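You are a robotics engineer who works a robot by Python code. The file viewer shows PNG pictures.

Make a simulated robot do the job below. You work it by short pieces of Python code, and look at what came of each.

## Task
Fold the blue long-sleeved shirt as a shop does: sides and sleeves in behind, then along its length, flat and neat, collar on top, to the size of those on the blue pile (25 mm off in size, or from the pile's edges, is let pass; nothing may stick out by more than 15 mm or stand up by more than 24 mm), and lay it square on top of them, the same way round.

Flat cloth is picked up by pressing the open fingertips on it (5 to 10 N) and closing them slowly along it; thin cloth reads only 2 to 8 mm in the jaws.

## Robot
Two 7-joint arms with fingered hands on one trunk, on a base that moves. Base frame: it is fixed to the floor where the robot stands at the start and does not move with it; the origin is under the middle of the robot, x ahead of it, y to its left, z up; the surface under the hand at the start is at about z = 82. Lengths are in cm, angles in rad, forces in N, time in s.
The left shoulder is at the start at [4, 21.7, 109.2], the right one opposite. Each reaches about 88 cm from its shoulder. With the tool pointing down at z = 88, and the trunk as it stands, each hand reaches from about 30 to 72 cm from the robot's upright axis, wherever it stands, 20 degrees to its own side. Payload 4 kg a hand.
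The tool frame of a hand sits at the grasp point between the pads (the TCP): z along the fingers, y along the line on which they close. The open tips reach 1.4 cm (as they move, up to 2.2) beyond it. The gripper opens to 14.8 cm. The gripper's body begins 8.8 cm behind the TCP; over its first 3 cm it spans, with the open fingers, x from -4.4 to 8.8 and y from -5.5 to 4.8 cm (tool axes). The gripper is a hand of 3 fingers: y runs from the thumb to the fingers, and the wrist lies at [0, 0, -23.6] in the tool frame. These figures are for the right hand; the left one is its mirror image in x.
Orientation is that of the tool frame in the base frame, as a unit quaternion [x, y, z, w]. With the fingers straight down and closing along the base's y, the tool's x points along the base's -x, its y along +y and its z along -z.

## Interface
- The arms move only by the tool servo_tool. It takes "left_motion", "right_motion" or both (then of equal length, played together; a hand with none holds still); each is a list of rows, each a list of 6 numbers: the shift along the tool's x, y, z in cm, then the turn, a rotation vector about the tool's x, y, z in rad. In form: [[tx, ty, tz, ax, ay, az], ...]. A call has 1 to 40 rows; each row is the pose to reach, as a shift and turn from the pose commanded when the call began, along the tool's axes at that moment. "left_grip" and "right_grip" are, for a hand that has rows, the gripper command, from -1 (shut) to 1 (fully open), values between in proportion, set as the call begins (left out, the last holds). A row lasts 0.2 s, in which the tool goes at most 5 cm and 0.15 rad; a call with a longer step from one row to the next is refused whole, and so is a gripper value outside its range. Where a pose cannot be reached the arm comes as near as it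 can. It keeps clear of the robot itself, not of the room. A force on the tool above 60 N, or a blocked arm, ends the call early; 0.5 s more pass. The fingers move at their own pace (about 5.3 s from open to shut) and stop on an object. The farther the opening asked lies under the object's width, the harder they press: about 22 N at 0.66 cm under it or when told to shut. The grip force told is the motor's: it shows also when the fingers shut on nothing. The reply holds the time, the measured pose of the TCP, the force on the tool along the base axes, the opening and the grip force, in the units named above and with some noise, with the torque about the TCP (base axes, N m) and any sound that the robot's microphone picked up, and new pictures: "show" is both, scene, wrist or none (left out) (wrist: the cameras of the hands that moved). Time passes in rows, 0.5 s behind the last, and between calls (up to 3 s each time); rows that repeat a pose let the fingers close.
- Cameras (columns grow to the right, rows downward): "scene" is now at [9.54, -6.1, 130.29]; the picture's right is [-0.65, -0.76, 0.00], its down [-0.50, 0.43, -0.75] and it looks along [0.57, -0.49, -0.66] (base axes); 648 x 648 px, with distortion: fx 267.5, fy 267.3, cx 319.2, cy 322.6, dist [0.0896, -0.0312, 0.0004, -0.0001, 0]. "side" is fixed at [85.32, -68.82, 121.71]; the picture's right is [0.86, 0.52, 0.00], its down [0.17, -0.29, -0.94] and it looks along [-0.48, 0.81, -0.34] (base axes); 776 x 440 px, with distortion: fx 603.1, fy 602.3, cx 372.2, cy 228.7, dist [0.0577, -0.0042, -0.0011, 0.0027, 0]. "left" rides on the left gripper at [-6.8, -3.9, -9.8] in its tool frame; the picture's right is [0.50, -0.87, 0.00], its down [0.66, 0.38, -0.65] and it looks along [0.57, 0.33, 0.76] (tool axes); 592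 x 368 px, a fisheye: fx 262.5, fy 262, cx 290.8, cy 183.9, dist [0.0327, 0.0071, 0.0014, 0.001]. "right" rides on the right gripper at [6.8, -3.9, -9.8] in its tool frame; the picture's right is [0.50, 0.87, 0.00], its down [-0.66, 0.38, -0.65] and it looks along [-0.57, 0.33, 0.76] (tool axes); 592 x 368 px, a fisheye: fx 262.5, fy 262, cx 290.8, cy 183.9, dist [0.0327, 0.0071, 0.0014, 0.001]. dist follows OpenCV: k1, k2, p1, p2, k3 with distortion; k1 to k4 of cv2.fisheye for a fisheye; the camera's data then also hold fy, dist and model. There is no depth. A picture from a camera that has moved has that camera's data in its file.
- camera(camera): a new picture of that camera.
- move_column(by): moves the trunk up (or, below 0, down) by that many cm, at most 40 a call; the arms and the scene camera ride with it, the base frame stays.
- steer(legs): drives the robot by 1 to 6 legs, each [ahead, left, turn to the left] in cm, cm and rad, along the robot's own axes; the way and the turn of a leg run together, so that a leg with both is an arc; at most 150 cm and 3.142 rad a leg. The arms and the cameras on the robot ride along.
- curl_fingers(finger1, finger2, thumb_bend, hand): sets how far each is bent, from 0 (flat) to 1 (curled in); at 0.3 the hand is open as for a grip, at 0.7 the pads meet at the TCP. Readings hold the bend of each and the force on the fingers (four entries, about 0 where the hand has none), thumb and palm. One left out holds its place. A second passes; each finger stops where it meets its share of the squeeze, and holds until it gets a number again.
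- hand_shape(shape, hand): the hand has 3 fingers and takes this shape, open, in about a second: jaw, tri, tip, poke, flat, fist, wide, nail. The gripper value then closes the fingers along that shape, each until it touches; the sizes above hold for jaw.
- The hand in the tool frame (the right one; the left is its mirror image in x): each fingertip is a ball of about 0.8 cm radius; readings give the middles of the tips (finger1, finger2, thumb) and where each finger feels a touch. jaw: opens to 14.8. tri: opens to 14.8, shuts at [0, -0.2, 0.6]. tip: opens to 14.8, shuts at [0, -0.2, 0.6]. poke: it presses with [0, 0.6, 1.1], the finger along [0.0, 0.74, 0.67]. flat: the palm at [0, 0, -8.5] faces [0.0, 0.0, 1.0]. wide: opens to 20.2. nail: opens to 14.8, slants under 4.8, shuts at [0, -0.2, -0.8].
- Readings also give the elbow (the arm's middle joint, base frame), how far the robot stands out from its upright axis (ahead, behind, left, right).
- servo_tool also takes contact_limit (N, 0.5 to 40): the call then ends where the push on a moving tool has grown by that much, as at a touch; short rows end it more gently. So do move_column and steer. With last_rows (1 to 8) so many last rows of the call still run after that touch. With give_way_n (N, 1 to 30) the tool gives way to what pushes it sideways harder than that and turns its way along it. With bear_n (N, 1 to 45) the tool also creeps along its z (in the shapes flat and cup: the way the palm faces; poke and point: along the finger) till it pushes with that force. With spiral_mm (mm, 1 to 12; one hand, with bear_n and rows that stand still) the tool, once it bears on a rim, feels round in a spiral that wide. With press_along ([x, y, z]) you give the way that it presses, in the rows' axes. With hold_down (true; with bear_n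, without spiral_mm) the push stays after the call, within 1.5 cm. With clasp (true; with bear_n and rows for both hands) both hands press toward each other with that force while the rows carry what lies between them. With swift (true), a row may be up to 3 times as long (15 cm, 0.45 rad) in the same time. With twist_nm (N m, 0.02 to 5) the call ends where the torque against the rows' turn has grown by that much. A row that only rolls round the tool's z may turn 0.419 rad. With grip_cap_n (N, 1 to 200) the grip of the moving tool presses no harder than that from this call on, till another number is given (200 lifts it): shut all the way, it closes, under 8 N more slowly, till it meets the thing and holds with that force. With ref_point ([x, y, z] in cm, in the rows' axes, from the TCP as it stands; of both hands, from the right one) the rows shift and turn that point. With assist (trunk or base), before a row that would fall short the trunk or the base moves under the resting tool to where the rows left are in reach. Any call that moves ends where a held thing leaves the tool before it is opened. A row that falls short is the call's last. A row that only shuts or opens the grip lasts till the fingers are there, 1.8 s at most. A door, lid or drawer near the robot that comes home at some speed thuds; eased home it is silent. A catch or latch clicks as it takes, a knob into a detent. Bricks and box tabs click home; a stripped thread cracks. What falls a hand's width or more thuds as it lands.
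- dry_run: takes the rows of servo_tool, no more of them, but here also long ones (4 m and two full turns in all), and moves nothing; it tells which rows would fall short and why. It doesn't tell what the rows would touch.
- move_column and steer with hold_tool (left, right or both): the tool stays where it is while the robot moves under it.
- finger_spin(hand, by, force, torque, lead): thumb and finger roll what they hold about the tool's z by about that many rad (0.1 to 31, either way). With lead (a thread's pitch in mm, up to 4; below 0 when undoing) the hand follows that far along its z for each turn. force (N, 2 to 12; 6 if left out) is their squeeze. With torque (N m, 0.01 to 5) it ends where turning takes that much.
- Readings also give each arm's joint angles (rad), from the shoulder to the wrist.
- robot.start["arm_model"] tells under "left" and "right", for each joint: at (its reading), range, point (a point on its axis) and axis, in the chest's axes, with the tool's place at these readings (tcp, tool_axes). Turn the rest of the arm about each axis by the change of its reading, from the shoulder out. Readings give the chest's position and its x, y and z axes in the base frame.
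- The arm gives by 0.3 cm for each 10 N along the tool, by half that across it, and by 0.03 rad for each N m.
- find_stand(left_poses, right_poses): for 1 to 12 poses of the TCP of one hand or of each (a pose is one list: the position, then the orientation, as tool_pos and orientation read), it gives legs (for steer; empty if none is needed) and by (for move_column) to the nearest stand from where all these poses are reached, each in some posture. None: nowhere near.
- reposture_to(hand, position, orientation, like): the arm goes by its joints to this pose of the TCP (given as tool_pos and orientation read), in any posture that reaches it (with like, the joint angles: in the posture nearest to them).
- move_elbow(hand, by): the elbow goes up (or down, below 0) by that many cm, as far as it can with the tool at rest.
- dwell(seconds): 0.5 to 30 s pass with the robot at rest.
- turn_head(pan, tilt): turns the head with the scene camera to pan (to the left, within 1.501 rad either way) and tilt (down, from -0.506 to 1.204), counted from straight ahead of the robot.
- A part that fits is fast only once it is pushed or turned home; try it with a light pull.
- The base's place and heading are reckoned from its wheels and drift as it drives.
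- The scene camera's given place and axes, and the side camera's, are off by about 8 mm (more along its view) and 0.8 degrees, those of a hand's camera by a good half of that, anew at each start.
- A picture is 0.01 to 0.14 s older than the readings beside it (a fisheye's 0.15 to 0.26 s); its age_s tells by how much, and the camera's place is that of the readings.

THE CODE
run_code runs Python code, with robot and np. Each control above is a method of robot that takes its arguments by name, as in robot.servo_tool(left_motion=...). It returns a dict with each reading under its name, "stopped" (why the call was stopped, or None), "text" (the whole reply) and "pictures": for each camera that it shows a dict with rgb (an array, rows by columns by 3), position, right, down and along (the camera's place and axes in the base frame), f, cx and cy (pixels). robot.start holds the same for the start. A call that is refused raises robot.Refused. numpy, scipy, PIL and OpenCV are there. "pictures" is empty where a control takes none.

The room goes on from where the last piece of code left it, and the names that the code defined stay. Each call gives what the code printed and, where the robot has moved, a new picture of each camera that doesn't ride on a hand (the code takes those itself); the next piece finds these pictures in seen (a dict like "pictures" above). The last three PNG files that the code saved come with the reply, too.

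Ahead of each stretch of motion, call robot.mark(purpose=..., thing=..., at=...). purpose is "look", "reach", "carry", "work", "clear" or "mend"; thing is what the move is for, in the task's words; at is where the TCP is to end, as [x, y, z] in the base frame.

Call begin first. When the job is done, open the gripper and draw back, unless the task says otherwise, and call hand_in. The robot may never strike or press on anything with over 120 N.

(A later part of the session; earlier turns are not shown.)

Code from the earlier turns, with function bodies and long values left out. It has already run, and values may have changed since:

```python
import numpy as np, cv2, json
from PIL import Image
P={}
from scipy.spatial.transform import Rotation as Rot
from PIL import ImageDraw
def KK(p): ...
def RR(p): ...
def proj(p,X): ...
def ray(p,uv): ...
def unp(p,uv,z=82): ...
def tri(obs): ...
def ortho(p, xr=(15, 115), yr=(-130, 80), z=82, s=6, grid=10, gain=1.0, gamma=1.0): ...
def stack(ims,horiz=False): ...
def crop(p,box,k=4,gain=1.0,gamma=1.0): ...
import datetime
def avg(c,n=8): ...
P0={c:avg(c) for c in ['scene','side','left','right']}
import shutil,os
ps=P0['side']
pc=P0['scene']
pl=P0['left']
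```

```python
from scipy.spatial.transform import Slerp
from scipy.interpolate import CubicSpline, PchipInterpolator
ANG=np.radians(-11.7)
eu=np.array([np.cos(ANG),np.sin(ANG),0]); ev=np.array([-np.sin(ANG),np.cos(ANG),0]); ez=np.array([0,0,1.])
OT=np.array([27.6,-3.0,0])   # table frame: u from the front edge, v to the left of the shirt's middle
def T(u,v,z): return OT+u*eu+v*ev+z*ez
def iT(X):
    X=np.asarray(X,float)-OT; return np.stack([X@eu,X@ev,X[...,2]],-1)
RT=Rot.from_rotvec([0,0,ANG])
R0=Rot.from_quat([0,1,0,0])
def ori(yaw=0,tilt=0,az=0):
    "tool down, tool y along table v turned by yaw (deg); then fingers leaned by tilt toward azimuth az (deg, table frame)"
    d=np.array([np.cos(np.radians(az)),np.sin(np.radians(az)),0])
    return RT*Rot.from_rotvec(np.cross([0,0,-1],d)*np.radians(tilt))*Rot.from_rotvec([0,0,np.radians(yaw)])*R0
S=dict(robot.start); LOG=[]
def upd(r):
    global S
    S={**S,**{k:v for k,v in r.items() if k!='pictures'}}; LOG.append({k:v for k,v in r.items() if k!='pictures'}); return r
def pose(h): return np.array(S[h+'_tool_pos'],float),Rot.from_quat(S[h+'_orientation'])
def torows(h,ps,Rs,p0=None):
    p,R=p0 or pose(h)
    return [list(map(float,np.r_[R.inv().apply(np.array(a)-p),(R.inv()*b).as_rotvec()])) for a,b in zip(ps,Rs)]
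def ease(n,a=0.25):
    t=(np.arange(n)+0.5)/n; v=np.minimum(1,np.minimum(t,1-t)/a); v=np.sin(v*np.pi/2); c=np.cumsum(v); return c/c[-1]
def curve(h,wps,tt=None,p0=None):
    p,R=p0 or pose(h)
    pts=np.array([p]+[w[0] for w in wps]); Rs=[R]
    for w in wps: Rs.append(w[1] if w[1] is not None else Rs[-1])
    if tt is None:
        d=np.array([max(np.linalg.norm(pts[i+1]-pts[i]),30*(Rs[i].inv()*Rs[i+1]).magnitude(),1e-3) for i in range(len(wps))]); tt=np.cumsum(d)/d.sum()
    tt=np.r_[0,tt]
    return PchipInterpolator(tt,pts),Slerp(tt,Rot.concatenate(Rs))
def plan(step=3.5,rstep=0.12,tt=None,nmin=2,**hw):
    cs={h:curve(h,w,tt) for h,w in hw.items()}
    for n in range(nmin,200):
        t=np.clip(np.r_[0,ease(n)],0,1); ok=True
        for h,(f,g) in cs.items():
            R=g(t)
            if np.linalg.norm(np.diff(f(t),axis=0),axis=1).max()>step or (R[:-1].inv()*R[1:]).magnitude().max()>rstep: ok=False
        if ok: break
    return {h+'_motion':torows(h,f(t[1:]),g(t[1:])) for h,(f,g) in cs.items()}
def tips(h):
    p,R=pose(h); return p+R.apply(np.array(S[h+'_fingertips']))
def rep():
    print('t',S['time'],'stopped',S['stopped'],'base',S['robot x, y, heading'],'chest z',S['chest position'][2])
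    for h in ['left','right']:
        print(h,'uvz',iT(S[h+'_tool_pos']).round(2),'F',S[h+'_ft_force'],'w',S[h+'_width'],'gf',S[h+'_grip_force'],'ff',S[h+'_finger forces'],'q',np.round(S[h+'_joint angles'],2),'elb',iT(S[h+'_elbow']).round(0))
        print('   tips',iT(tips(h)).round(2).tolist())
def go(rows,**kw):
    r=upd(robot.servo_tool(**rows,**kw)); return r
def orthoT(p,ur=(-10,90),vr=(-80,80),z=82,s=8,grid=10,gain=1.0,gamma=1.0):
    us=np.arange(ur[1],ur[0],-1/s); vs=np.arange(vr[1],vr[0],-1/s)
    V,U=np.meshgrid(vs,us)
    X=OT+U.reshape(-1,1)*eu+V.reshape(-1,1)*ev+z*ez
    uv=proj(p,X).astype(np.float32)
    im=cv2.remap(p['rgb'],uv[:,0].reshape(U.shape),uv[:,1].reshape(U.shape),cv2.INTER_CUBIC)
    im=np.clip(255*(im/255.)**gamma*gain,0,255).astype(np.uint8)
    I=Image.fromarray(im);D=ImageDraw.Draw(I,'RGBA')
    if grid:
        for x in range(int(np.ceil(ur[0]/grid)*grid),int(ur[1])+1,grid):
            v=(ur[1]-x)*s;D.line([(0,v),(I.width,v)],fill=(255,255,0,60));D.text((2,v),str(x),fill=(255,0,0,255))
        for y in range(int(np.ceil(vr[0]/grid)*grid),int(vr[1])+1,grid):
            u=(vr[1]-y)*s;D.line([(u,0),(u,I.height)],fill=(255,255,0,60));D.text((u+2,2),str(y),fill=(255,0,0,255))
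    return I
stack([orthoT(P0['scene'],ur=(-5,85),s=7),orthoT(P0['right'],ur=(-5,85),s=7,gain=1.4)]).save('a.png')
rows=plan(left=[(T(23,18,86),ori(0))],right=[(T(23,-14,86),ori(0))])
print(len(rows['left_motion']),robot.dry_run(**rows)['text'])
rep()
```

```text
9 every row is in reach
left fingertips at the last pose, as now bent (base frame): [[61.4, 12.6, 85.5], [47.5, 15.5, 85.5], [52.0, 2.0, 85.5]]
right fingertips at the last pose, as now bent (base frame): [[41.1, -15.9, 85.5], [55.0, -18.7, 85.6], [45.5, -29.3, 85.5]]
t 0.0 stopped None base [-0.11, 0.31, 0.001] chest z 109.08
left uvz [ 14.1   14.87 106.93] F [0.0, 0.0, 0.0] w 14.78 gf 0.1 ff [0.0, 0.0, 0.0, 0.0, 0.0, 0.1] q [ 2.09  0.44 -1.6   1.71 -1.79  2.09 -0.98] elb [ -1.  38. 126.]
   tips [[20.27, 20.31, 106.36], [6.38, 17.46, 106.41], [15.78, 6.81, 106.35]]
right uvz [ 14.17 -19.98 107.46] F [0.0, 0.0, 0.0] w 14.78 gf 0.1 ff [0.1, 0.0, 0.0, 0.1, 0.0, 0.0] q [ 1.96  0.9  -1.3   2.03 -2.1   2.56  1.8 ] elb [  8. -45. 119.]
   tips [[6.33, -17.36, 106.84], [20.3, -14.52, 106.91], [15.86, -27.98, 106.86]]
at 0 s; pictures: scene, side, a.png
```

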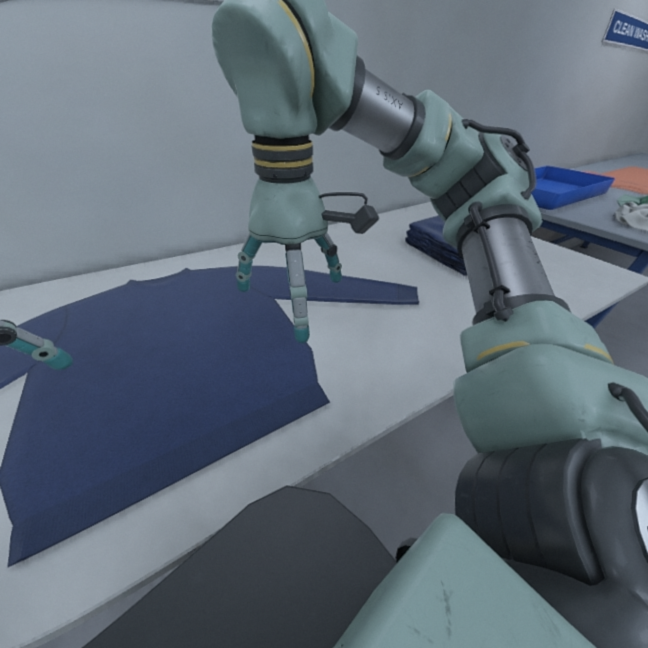

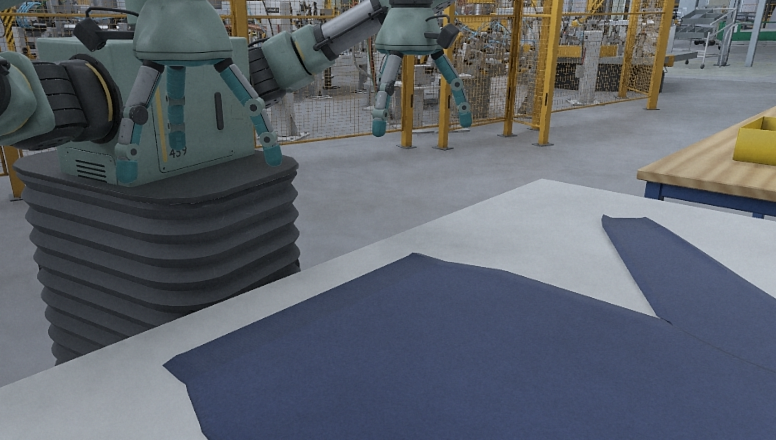

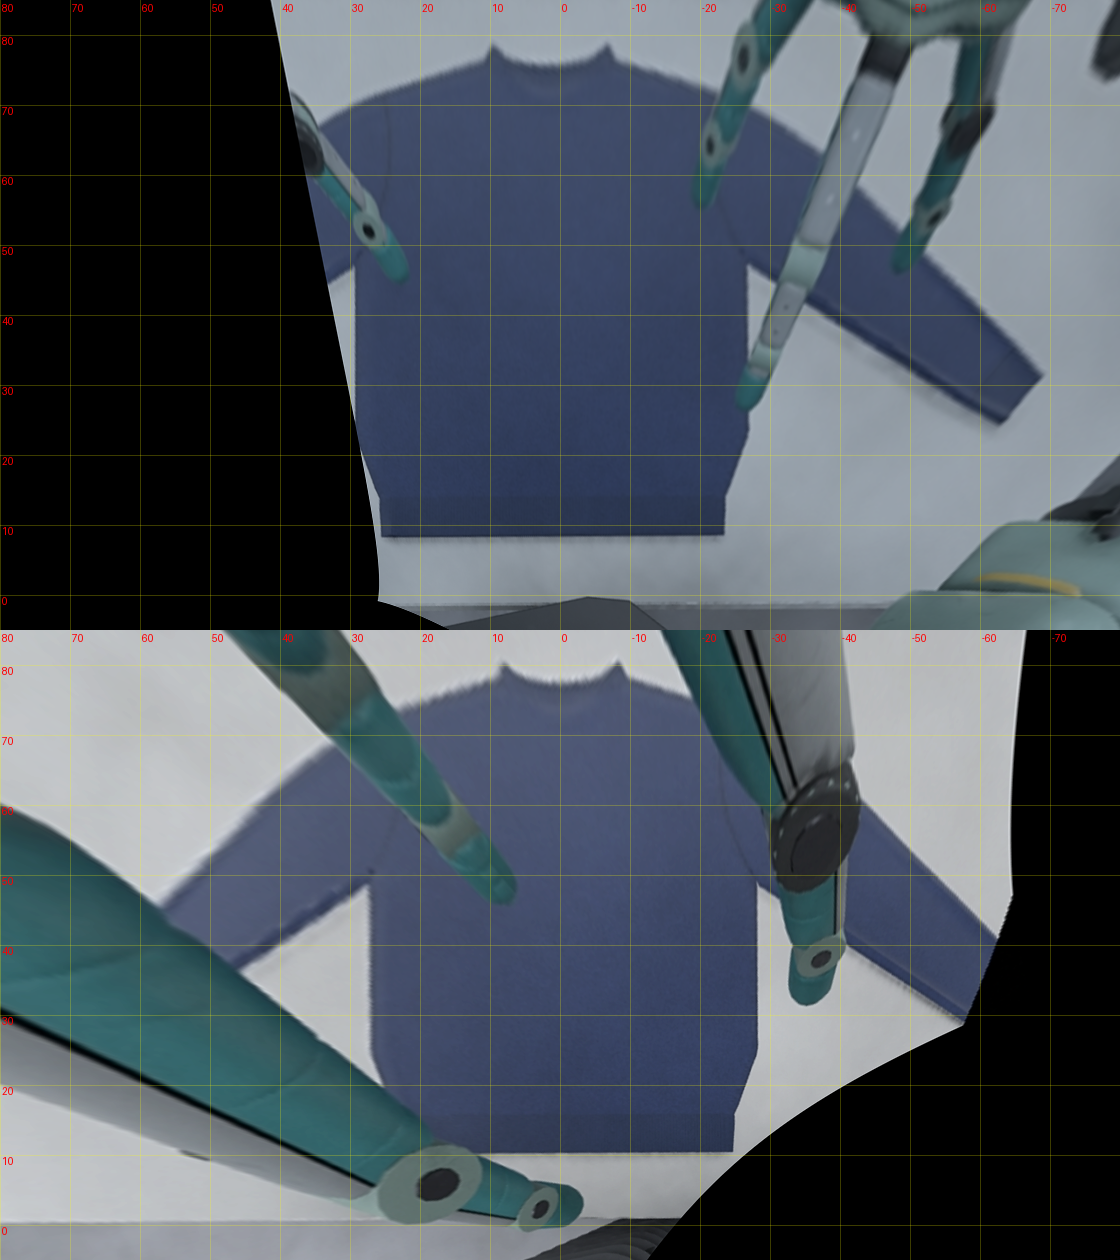

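```python
robot.mark(purpose='reach',thing='blue long-sleeved shirt, near its hem',at=T(23,-14,83.8).round(1).tolist())
CAL=[(dict(S),P0)]
r=go(plan(left=[(T(23,18,85.5),ori(0))],right=[(T(23,-14,85.5),ori(0))]))
rep()
P1={c:avg(c,4) for c in ['scene','side','left','right']}
CAL.append((dict(S),P1))
crop(P1['scene'],(340,170,560,330),5,gain=1.3,gamma=0.7).save('a.png')
stack([Image.fromarray(P1['left']['rgb']),Image.fromarray(P1['right']['rgb'])],True).save('b.png')
```

```text
t 3.2 stopped None base [-0.11, 0.31, 0.001] chest z 109.08
left uvz [22.84 17.99 85.63] F [-0.1, -0.3, 0.2] w 14.78 gf 0.1 ff [0.1, 0.1, 0.0, 0.0, 0.1, 0.1] q [ 1.7   0.41 -1.77  1.56 -1.98  1.71 -1.17] elb [  3.  38. 113.]
   tips [[29.97, 22.1, 85.08], [15.79, 22.07, 85.11], [22.88, 9.77, 85.04]]
right uvz [ 22.92 -13.98  85.7 ] F [0.0, -0.1, 0.2] w 14.78 gf 0.2 ff [0.0, 0.0, 0.0, 0.0, 0.0, 0.0] q [ 1.41  0.76 -1.33  1.91 -2.39  2.14  2.16] elb [ 13. -40. 105.]
   tips [[15.79, -9.8, 85.08], [30.04, -9.9, 85.17], [22.94, -22.16, 85.09]]
at 3 s; pictures: scene, side, a.png, b.png
```

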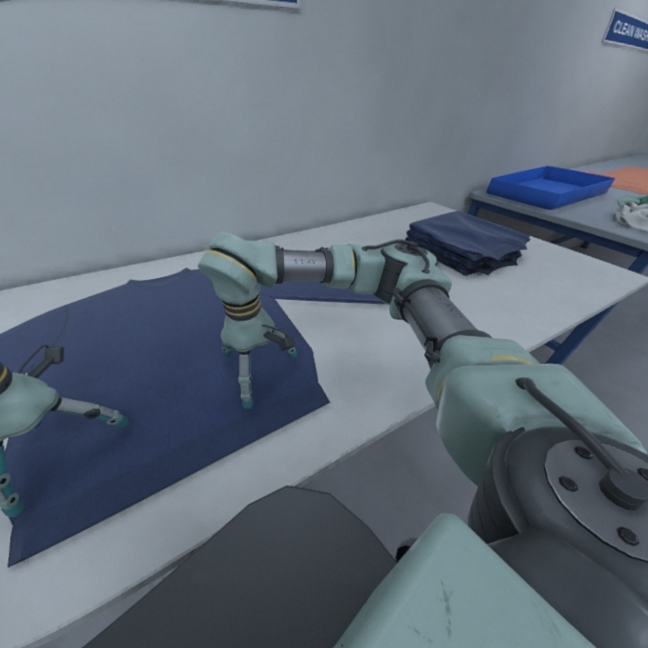

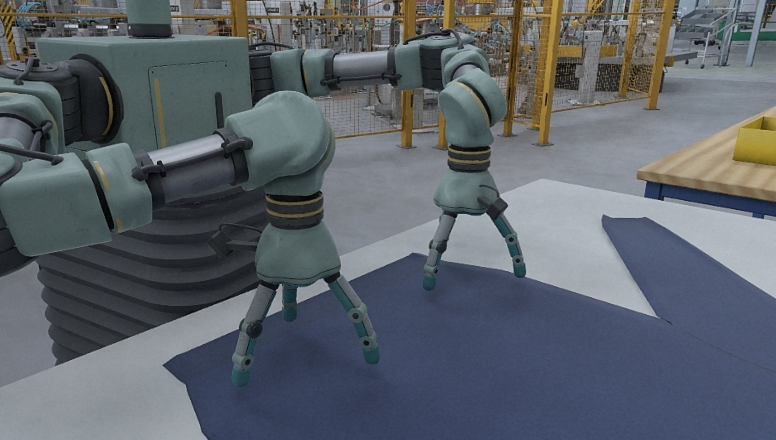

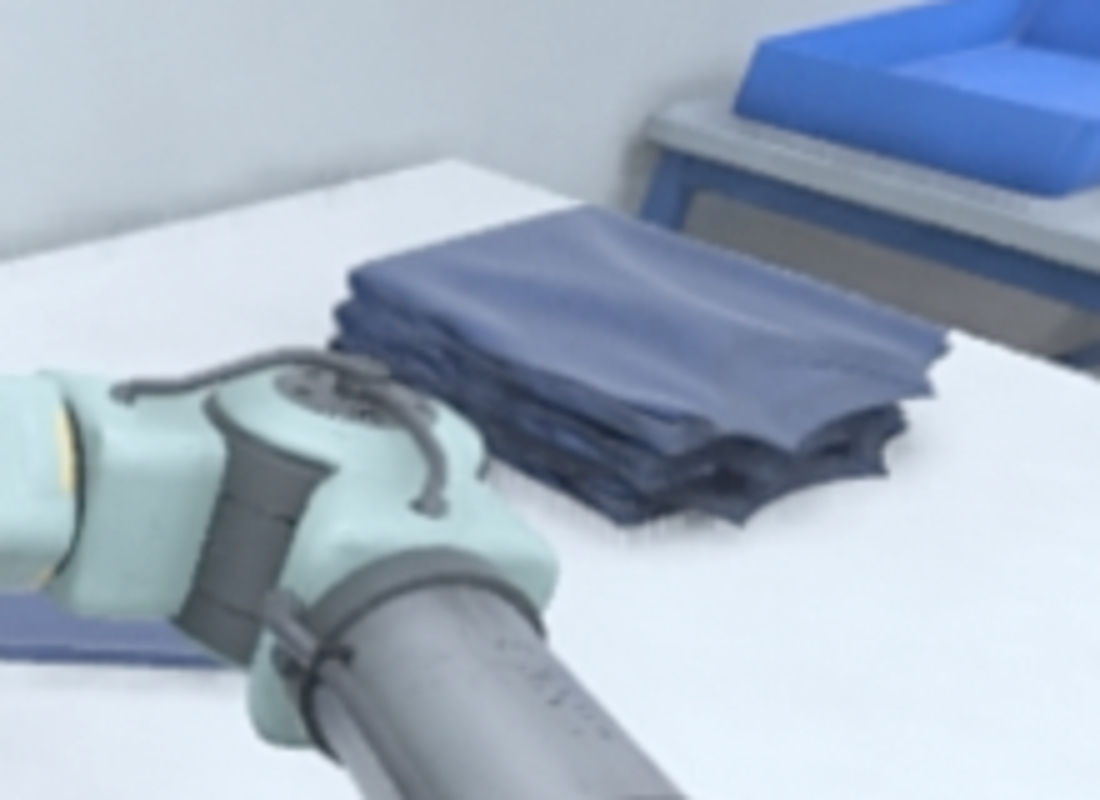

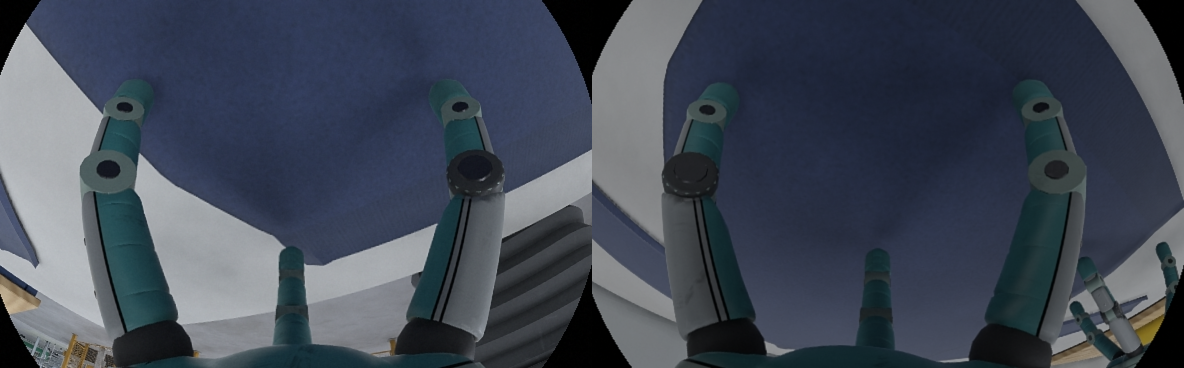

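```python
pc=P1['scene']
print('bottom',iT(unp(pc,[(405.5,239.7),(463.6,274.6),(488,274.6),(517,264.6)],82.3)).round(1).tolist())
for z in [88,89,90,91]:
    print(z,iT(unp(pc,[(410,223.6),(457.6,210.6),(529.2,236.6),(482.6,254.6),(498.6,259.6),(525.6,248.6)],z)).round(1)[:,:2].tolist())
stack([orthoT(pc,ur=(15,75),vr=(-135,-75),z=82.3,s=10,grid=5,gamma=0.7,gain=1.3),orthoT(pc,ur=(15,75),vr=(-135,-75),z=89.5,s=10,grid=5,gamma=0.7,gain=1.3)],True).save('a.png')
def overlay(p,X,box,k=4,gamma=0.7):
    I=crop(p,box,k,gamma=gamma);D=ImageDraw.Draw(I)
    for u,v in proj(p,X):
        u=(u+0.5-box[0])*k;v=(v+0.5-box[1])*k;D.ellipse([u-3,v-3,u+3,v+3],outline=(255,0,0))
    return I
X=np.r_[tips('left'),tips('right')]
overlay(pc,X,(0,320,320,540),4).save('b.png')
overlay(P1['side'],X,(220,240,540,400),4).save('c.png')
```

```text
bottom [[58.9, -89.1, 82.3], [28.9, -86.9, 82.3], [25.1, -93.5, 82.3], [24.6, -107.4, 82.3]]
88 [[60.3, -91.0], [60.7, -118.1], [29.8, -117.6], [28.9, -92.5], [24.3, -93.7], [24.8, -107.7]]
89 [[58.5, -89.0], [58.9, -115.4], [28.7, -114.9], [27.8, -90.5], [23.3, -91.7], [23.8, -105.3]]
90 [[56.7, -87.0], [57.0, -112.8], [27.6, -112.3], [26.7, -88.5], [22.4, -89.6], [22.8, -102.9]]
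91 [[54.8, -85.0], [55.2, -110.2], [26.5, -109.7], [25.7, -86.4], [21.4, -87.6], [21.9, -100.5]]
at 3 s; pictures: a.png, b.png, c.png
```

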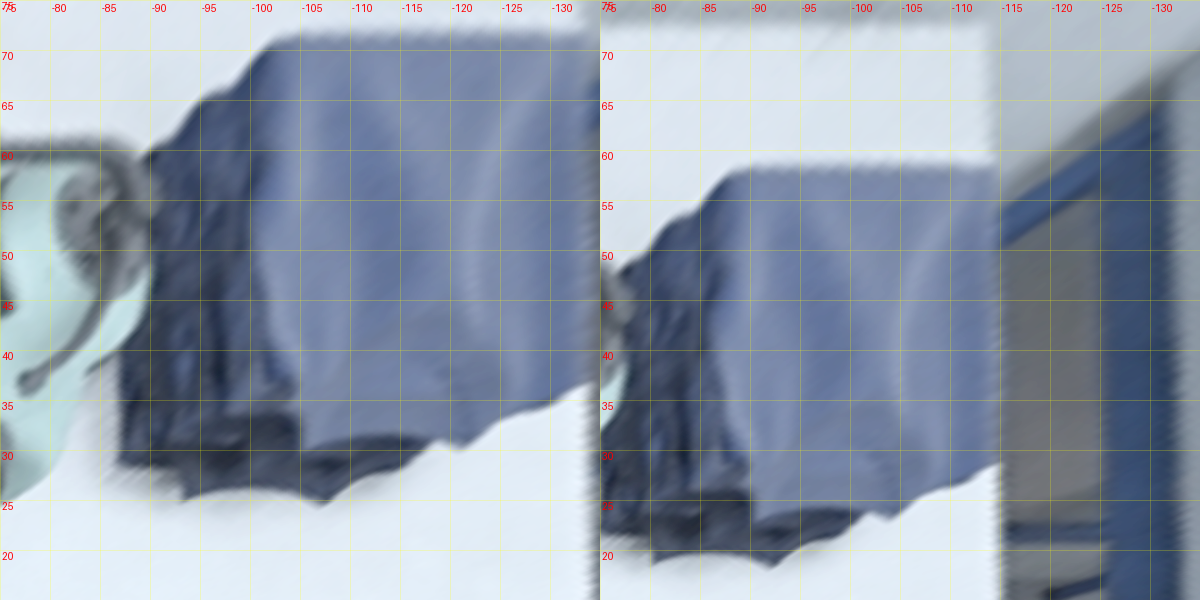

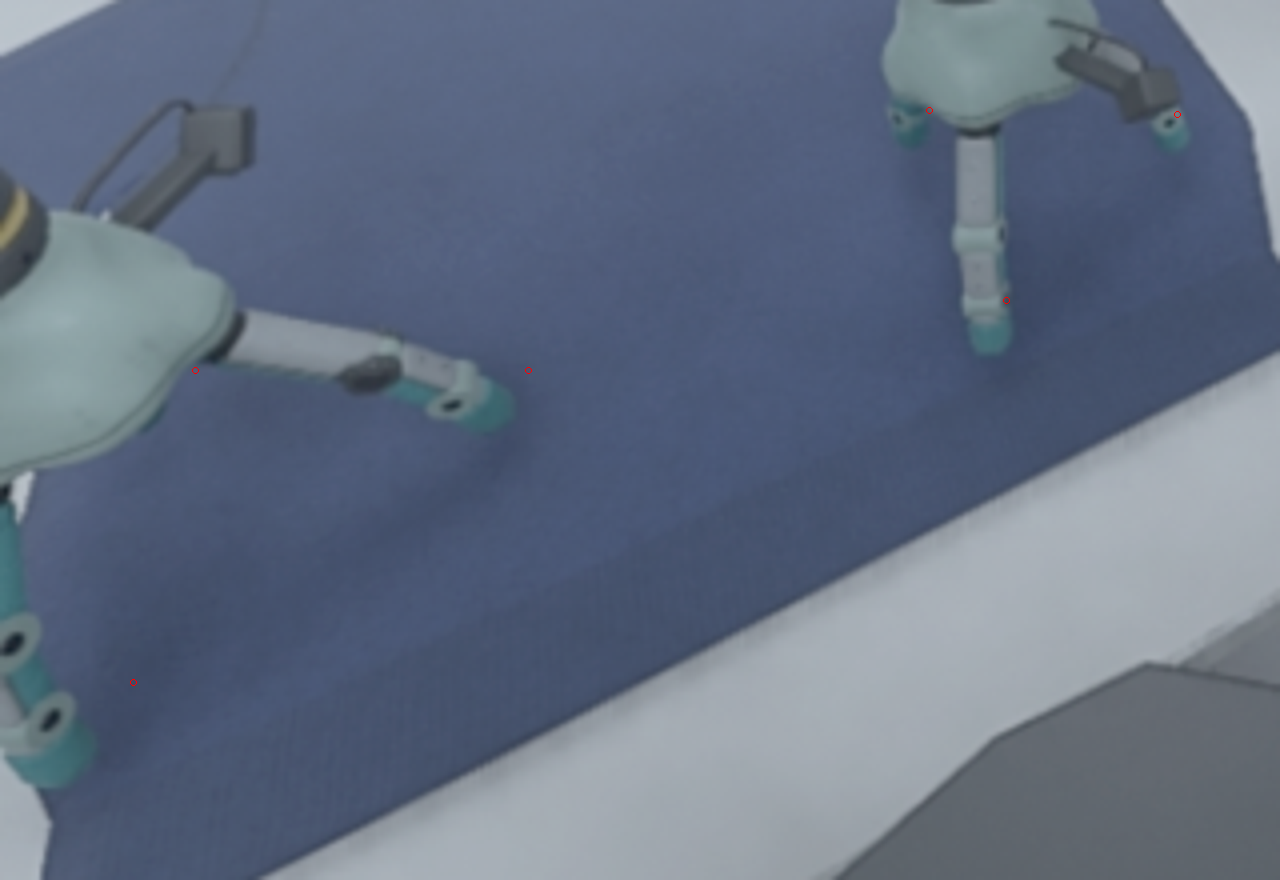

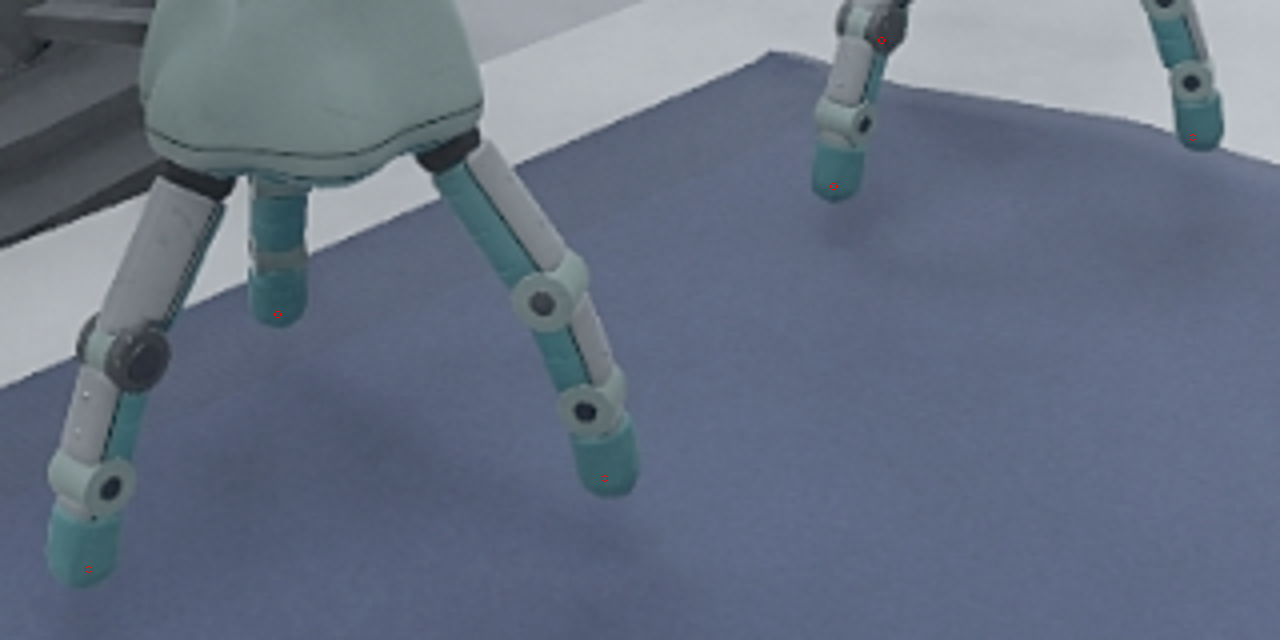

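```python
from scipy.optimize import least_squares
def tipsS(s,h): return np.array(s[h+'_tool_pos'])+Rot.from_quat(s[h+'_orientation']).apply(np.array(s[h+'_fingertips']))
def corr(p,d):
    R=RR(p); q=dict(p); q['position']=np.array(p['position'])+d[:3]@R
    R2=Rot.from_rotvec(d[3:]).as_matrix()@R; q['right'],q['down'],q['along']=R2; return q
s0,s1=CAL[0][0],CAL[1][0]
def px(u,v,k,o=(0,0)): return (u/k+o[0]-0.5,v/k+o[1]-0.5)
KN=[]
L0,R0t,L1,R1=tipsS(s0,'left'),tipsS(s0,'right'),tipsS(s1,'left'),tipsS(s1,'right')
for X,uv in [(L1[1],(48,760)),(L1[2],(492,410)),(R1[0],(990,334)),(R1[1],(912,134)),(R1[2],(1175,137))]: KN.append(('scene',P1['scene'],X,px(*uv,4,(0,320))))
for X,uv in [(R0t[0],(603,668)),(R0t[1],(487,571)),(R0t[2],(671,552)),(L0[2],(126,720))]: KN.append(('scene',P0['scene'],X,px(*uv,2)))
for X,uv in [(R1[2],(83,562)),(R1[0],(277,305)),(R1[1],(607,472)),(L1[2],(836,181)),(L1[0],(1199,131))]: KN.append(('side',P1['side'],X,px(*uv,4,(220,240))))
for X,uv in [(R0t[2],(254,348)),(R0t[0],(353,278)),(R0t[1],(546,316)),(L0[2],(758,260)),(L0[0],(931,241))]: KN.append(('side',P0['side'],X,px(*uv,2)))
KN.append(('left',P0['left'],L0[1],px(583,512,2)));KN.append(('right',P0['right'],R0t[1],px(571,517,2)))
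KN.append(('right',P0['right'],L0[1],px(1058,558,2)))
PT={'hemR':(0.4,[('scene',P0['scene'],px(660,804,2)),('side',P0['side'],px(327,730,2)),('right',P0['right'],px(567,22,2)),('left',P0['left'],px(1077,71,2))]),
'hemL':(0.4,[('scene',P0['scene'],px(16,1133,2)),('side',P0['side'],px(828,506,2)),('left',P0['left'],px(483,203,2)),('left',P1['left'],px(325,265,1))]),
'bandR':(0.3,[('scene',P0['scene'],px(636,765,2)),('side',P0['side'],px(372,769,2)),('right',P0['right'],px(510,84,2))]),
'bandL':(0.3,[('scene',P0['scene'],px(24,1050,2)),('side',P0['side'],px(893,522,2)),('left',P0['left'],px(447,136,2))]),
'pitR':(0.3,[('scene',P0['scene'],px(550,598,2)),('right',P0['right'],px(279,355,2))]),
'pitL':(0.3,[('scene',P0['scene'],px(56,745,2)),('side',P0['side'],px(1314,632,2)),('right',P0['right'],px(673,559,2))]),
'neckL':(0.4,[('scene',P0['scene'],px(243,280,8,(100,245))),('right',P0['right'],px(438,588,2))]),
'neckR':(0.4,[('scene',P0['scene'],px(692,184,8,(100,245))),('right',P0['right'],px(340,548,2))]),
'tabL':(0,[('side',P0['side'],px(1085,357,2)),('left',P0['left'],px(126,436,2)),('right',P0['right'],px(1054,518,2))])}
cams=['scene','side','left','right']
def solve(KN,PT,ztab=82,zs=0.5,verbose=True):
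    names=list(PT)
    x0=np.r_[np.zeros(24),ztab,np.concatenate([unp(PT[n][1][0][1],PT[n][1][0][2])[0][:2] for n in names])]
    def res(x,sp=False):
        D={c:x[6*i:6*i+6] for i,c in enumerate(cams)};r=[]
        for c,p,X,uv in KN: r+=list((proj(corr(p,D[c]),X)[0]-uv)/1.2)
        for i,n in enumerate(names):
            X=np.r_[x[25+2*i:27+2*i],x[24]+PT[n][0]]
            for c,p,uv in PT[n][1]: r+=list((proj(corr(p,D[c]),X)[0]-uv)/1.0)
        for c in cams:
            k=1 if c in('scene','side') else 0.55
            r+=list(D[c]/(k*np.array([0.8,0.8,1.2,0.014,0.014,0.014])))
        r.append((x[24]-ztab)/zs)
        return np.array(r)
    o=least_squares(res,x0,loss='soft_l1')
    D={c:o.x[6*i:6*i+6] for i,c in enumerate(cams)}
    if verbose:
        print(o.fun.round(1).tolist());print({c:D[c].round(3).tolist() for c in cams},o.x[24])
        print({n:iT(np.r_[o.x[25+2*i:27+2*i],0])[:2].round(1).tolist() for i,n in enumerate(names)})
    return D
DC=solve(KN,PT)
pc=corr(P1['scene'],DC['scene'])
print('edge',iT(unp(pc,[(20,647),(300,484),(452,395),(647,286)])).round(1)[:,:2].tolist(),iT(unp(corr(P0['side'],DC['side']),[(0,387),(300,270.5),(542,179)])).round(1)[:,:2].tolist())
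print('far corner',iT(unp(pc,[(429.6,201.4)])).round(1))
print('bottom',iT(unp(pc,[(405.5,239.7),(463.6,274.6),(488,274.6),(517,264.6)],82.3)).round(1).tolist())
for z in [88,89,90]:
    print(z,iT(unp(pc,[(410,223.6),(457.6,210.6),(529.2,236.6),(482.6,254.6),(498.6,259.6),(525.6,248.6)],z)).round(1)[:,:2].tolist())
```

```text
[1.1, -1.4, -1.8, 0.6, 0.3, 0.2, 0.2, -0.0, -0.8, 0.1, 0.9, 0.1, 0.9, -0.5, 0.3, 0.4, -2.9, -0.0, 0.7, -0.5, 0.1, 0.0, 0.3, -0.5, 0.5, -0.4, 0.1, -0.2, -0.6, 0.3, -0.2, 3.6, -0.2, -0.2, -0.0, 0.2, 0.1, 0.8, 0.2, 0.0, 0.1, 0.1, -0.4, 0.3, -0.3, -0.0, -0.7, -0.4, 0.2, 0.1, -0.2, -0.7, 2.7, 0.2, 0.9, -0.3, 5.4, 0.5, -9.2, 0.3, -0.3, -0.3, 0.1, -0.2, -0.1, -0.4, -1.3, -0.5, -0.7, -0.4, 0.5, -0.4, -0.3, 0.1, -0.1, -0.1, 0.0, 0.5, 0.3, 1.6, 0.7, -0.9, -0.1, 0.4, -0.2, 0.2, 0.4, 0.1, 0.2, 0.5, -0.5, -0.1, -0.4, 0.1, -0.3, 0.2, -0.0, -0.2, 1.8, -1.0, -0.2, -0.2, -0.2, 0.6, 0.5, -0.1, -0.0, 0.1, -0.2, 0.3, -0.1, 0.3, -0.0, -0.3, 1.2, 0.5, -0.1, -0.3, 0.3, -0.5, -0.0]
{'scene': [-0.017, -0.173, 2.192, -0.014, -0.003, -0.002], 'side': [-0.161, 0.491, 0.649, -0.002, -0.0, 0.002], 'left': [-0.103, 0.136, -0.089, 0.003, -0.0, -0.002], 'right': [0.508, 0.214, -0.074, -0.002, 0.002, -0.004]} 81.98018381479561
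{'hemR': [10.1, -24.2], 'hemL': [9.7, 22.9], 'bandR': [15.5, -24.4], 'bandL': [15.5, 23.9], 'pitR': [48.4, -27.8], 'pitL': [47.8, 27.1], 'neckL': [79.2, 8.0], 'neckR': [79.6, -8.4], 'tabL': [0.8, 84.1]}
edge [[0.3, 21.4], [0.2, -12.9], [-0.1, -46.9], [-0.2, -129.0]] [[0.7, -38.0], [0.6, 5.0], [1.5, 83.1]]
far corner [[  92.6 -136.7   82. ]]
bottom [[61.1, -90.9, 82.3], [30.6, -87.9, 82.3], [26.7, -94.5, 82.3], [26.3, -108.6, 82.3]]
88 [[62.5, -92.9], [63.2, -120.7], [31.5, -119.0], [30.5, -93.5], [25.9, -94.6], [26.4, -108.7]]
89 [[60.6, -90.8], [61.3, -117.9], [30.4, -116.2], [29.4, -91.4], [24.9, -92.5], [25.4, -106.3]]
90 [[58.7, -88.7], [59.4, -115.1], [29.2, -113.5], [28.3, -89.3], [23.9, -90.4], [24.4, -103.8]]
at 3 s; pictures: none, as the robot has not moved
```

```python
def cam(c,n=4): return corr(avg(c,n),DC[c])
def down(h,d,n): return [[0,0,d*(i+1)/n,0,0,0] for i in range(n)]
r=go({'left_motion':down('left',1.2,3)+[[0,0,1.2,0,0,0]]*4,'right_motion':down('right',1.3,3)+[[0,0,1.3,0,0,0]]*4},bear_n=4)
print(r['text'][:1500]);rep()
```

```text
time: 5.2
left_tool_pos: [53.64, 10.02, 83.52]
left_orientation: [0.1, 0.995, 0.001, 0.002]
left_ft_force: [-0.5, -0.4, 2.7]
left_mean force: [0.01, -0.36, 1.14]
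left_moment: [0.02, -0.01, -0.01]
left_width: 14.78
left_grip_force: 0.1
left_shape: jaw
left_bend: [0.3, 0.3, 0.3]
left_finger forces: [0.0, 0.1, 0.1, 0.0, 0.0, 0.0]
left_fingertips: [[-7.15, 4.08, 0.58], [7.03, 4.1, 0.53], [-0.01, -8.23, 0.56]]
left_joint angles: [1.663, 0.41, -1.777, 1.552, -1.998, 1.679, -1.154]
left_elbow: [38.6, 33.5, 111.7]
right_tool_pos: [47.21, -21.3, 83.58]
right_orientation: [0.103, 0.995, 0.002, 0.001]
right_ft_force: [0.0, -0.4, 2.7]
right_mean force: [0.14, -0.33, 0.95]
right_moment: [-0.01, -0.01, 0.01]
right_width: 14.78
right_grip_force: 0.0
right_shape: jaw
right_bend: [0.3, 0.3, 0.3]
right_finger forces: [0.0, 0.0, 0.1, 0.0, 0.0, 0.1]
right_fingertips: [[7.14, 4.16, 0.64], [-7.11, 4.1, 0.54], [-0.04, -8.18, 0.58]]
right_joint angles: [1.361, 0.763, -1.332, 1.906, -2.407, 2.105, 2.173]
right_elbow: [31.9, -44.8, 104.0]
left joints allow a turn about the tool's z of: [1.745, -4.538]
right joints allow a turn about the tool's z of: [1.222, -5.411]
trunk travel left (down, up): [-26.1, 24.4]
robot x, y, heading: [-0.11, 0.31, 0.001]
stands out: [63.0, 28.0, 41.0, 52.0]
chest position: [0.47, -0.07, 109.09]
chest axes: [[1.0, 0.0, -0.0043], [0.0, 1.0, 0.0006], [0.0043, -0.0006, 1.0]]
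head pan, tilt: [-0.709, 0.717]
t 5.2 stopped None base [-0.11, 0.31, 0.001] chest z 109.09
left uvz [22.86 18.03 83.52] F [-0.5, -0.4, 2.7] w 14.78 gf 0.1 ff [0.0, 0.1, 0.1, 0.0, 0.0, 0.0] q [ 1.66  0.41 -1.78  1.55 -2.    1.68 -1.15] elb [  3.  38. 112.]
   tips [[29.99, 22.14, 82.98], [15.81, 22.1, 82.97], [22.9, 9.8, 82.94]]
right uvz [ 22.91 -13.94  83.58] F [0.0, -0.4, 2.7] w 14.78 gf 0.0 ff [0.0, 0.0, 0.1, 0.0, 0.0, 0.1] q [ 1.36  0.76 -1.33  1.91 -2.41  2.1   2.17] elb [ 13. -40. 104.]
   tips [[15.78, -9.77, 82.95], [30.03, -9.86, 83.07], [22.94, -22.12, 82.97]]
at 5 s; pictures: scene, side
```

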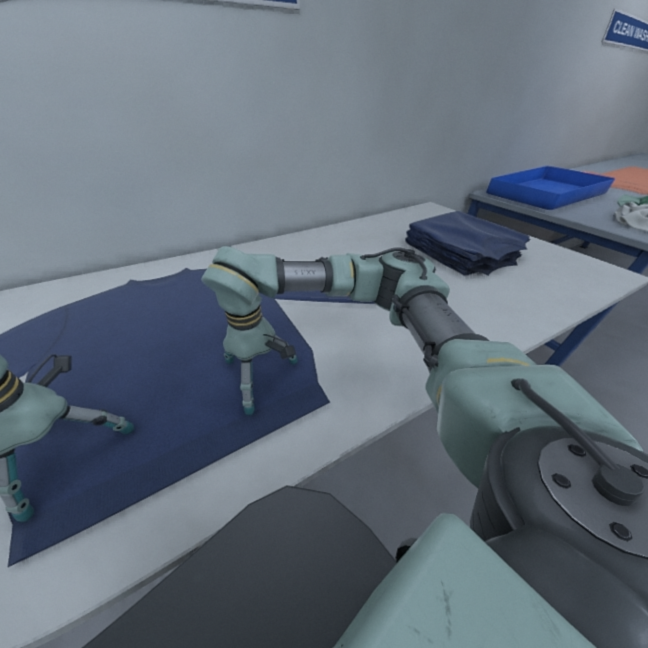

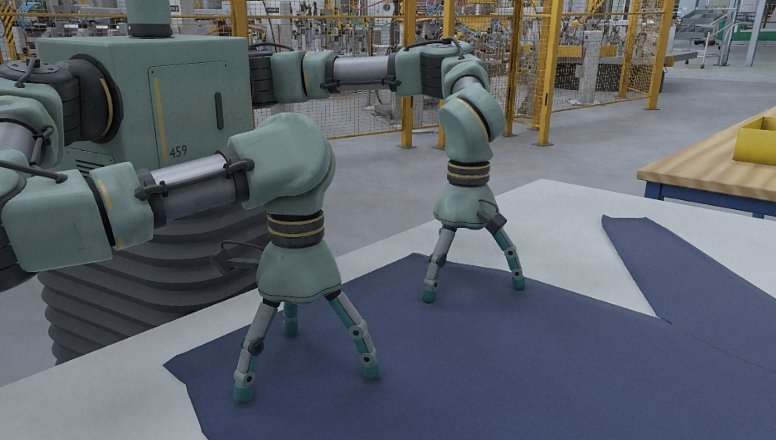

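```python
robot.mark(purpose='work',thing='blue long-sleeved shirt: draw it nearer',at=T(10,-14,83.6).round(1).tolist())
def shift(h,du,dv,dz=0): 
    p,R=pose(h); return (p+du*eu+dv*ev+dz*ez,R)
r=go(plan(step=1.0,left=[shift('left',-5,0)],right=[shift('right',-5,0)]),bear_n=4)
rep()
stack([orthoT(cam('scene'),ur=(-10,85),s=7),orthoT(cam('side'),ur=(-10,75),s=7)]).save('a.png')
```

```text
t 7.2 stopped None base [-0.11, 0.31, 0.001] chest z 109.08
left uvz [17.99 18.03 83.5 ] F [2.8, -1.1, 4.3] w 14.75 gf 0.0 ff [0.1, 0.0, 0.1, 0.0, 0.0, 0.1] q [ 1.67  0.5  -1.77  1.78 -2.04  1.68 -1.  ] elb [  2.  41. 112.]
   tips [[25.12, 22.14, 82.97], [10.94, 22.11, 82.93], [18.03, 9.8, 82.94]]
right uvz [ 17.97 -13.93  83.56] F [2.2, -0.5, 3.7] w 14.8 gf 0.1 ff [0.0, 0.0, 0.0, 0.1, 0.1, 0.1] q [ 1.33  0.8  -1.31  2.1  -2.42  2.14  2.31] elb [ 12. -41. 103.]
   tips [[10.84, -9.75, 82.92], [25.09, -9.84, 83.04], [17.99, -22.1, 82.96]]
at 7 s; pictures: scene, side, a.png
```

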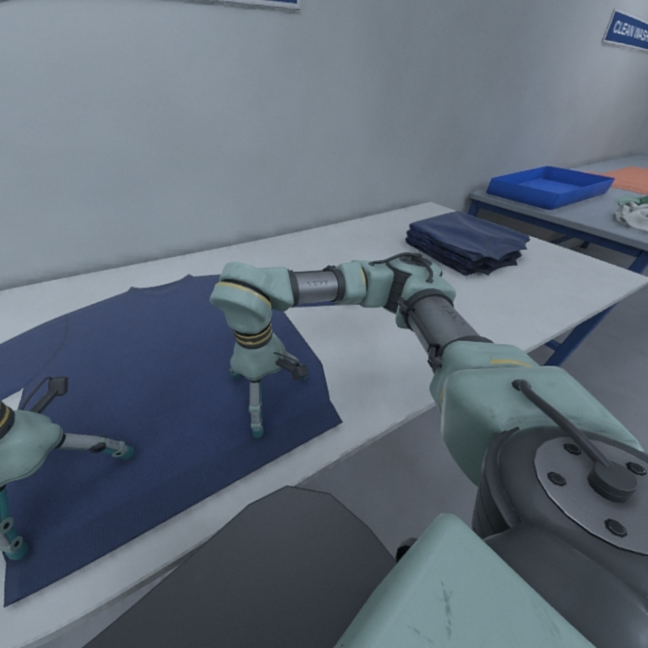

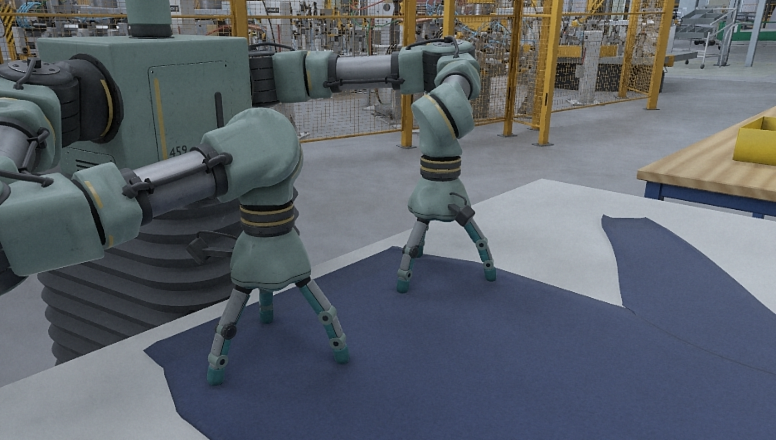

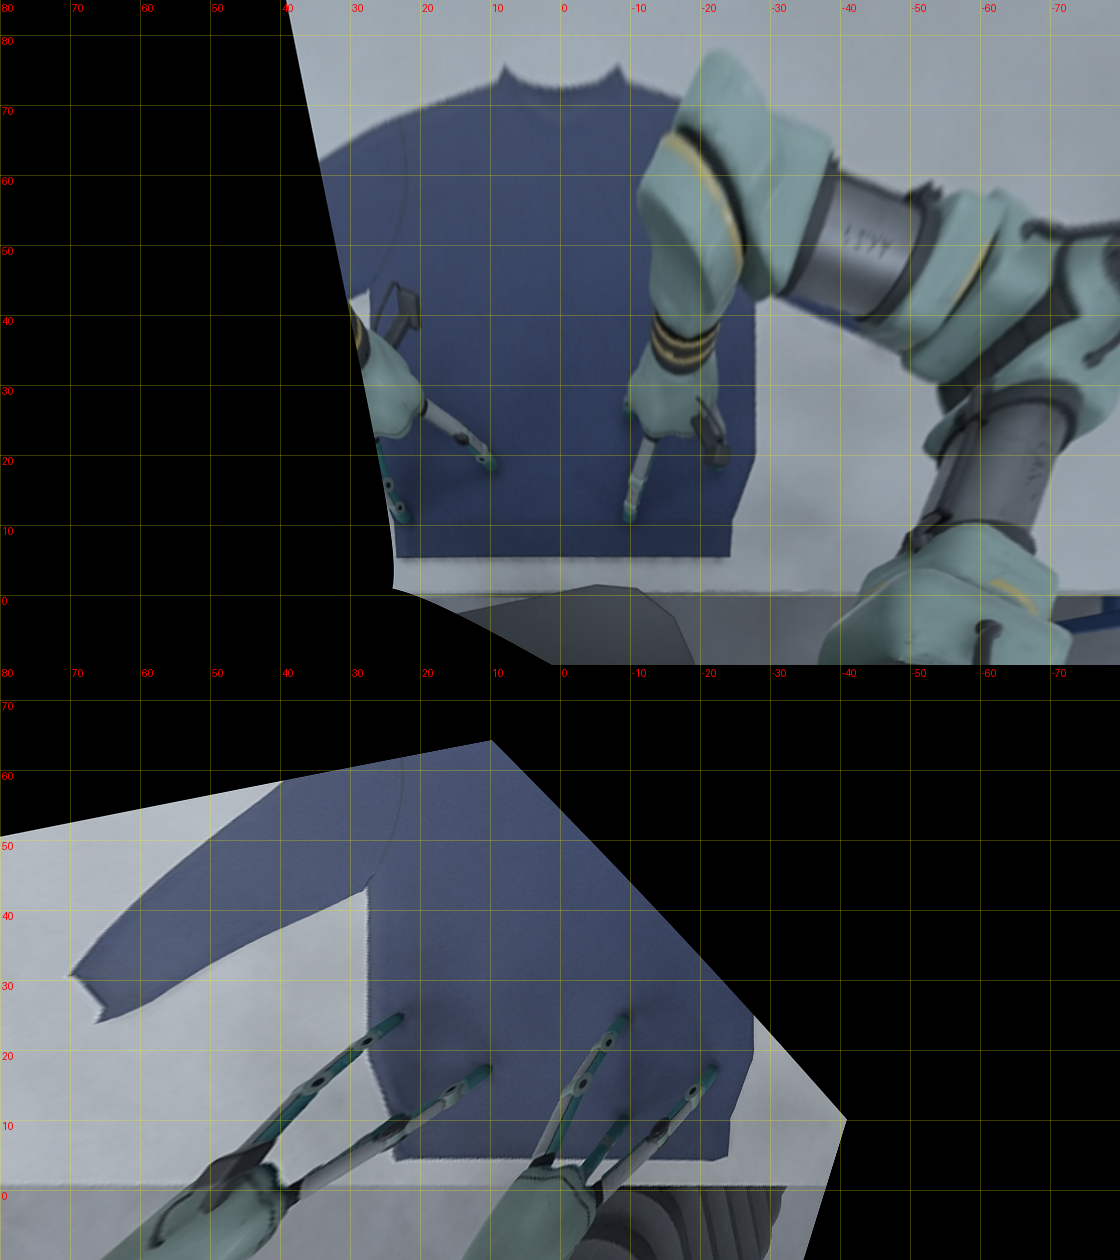

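```python
r=go(plan(step=1.2,left=[shift('left',-8,0)],right=[shift('right',-8,0)]),bear_n=4)
rep()
stack([orthoT(cam('scene'),ur=(-10,85),s=7),orthoT(cam('side'),ur=(-10,75),s=7)]).save('a.png')
stack([Image.fromarray(cam('left')['rgb']),Image.fromarray(cam('right')['rgb'])],True).save('b.png')
```

```text
t 9.8 stopped None base [-0.11, 0.31, 0.001] chest z 109.08
left uvz [10.04 18.08 83.49] F [1.8, -0.1, 4.0] w 14.7 gf 0.0 ff [0.0, 0.0, 0.1, 0.0, 0.1, 0.0] q [ 1.67  0.6  -1.76  2.11 -2.1   1.69 -0.78] elb [ -1.  44. 112.]
   tips [[17.18, 22.19, 82.96], [2.87, 22.13, 82.88], [10.09, 9.85, 82.93]]
right uvz [  9.98 -13.97  83.54] F [1.4, 0.0, 3.0] w 14.58 gf 0.0 ff [0.1, 0.0, 0.1, 0.1, 0.1, 0.0] q [ 1.27  0.8  -1.27  2.39 -2.44  2.22  2.54] elb [ 12. -41. 102.]
   tips [[2.85, -9.79, 82.92], [17.1, -9.88, 83.01], [9.89, -22.1, 82.94]]
at 11 s; pictures: scene, side, a.png, b.png
```

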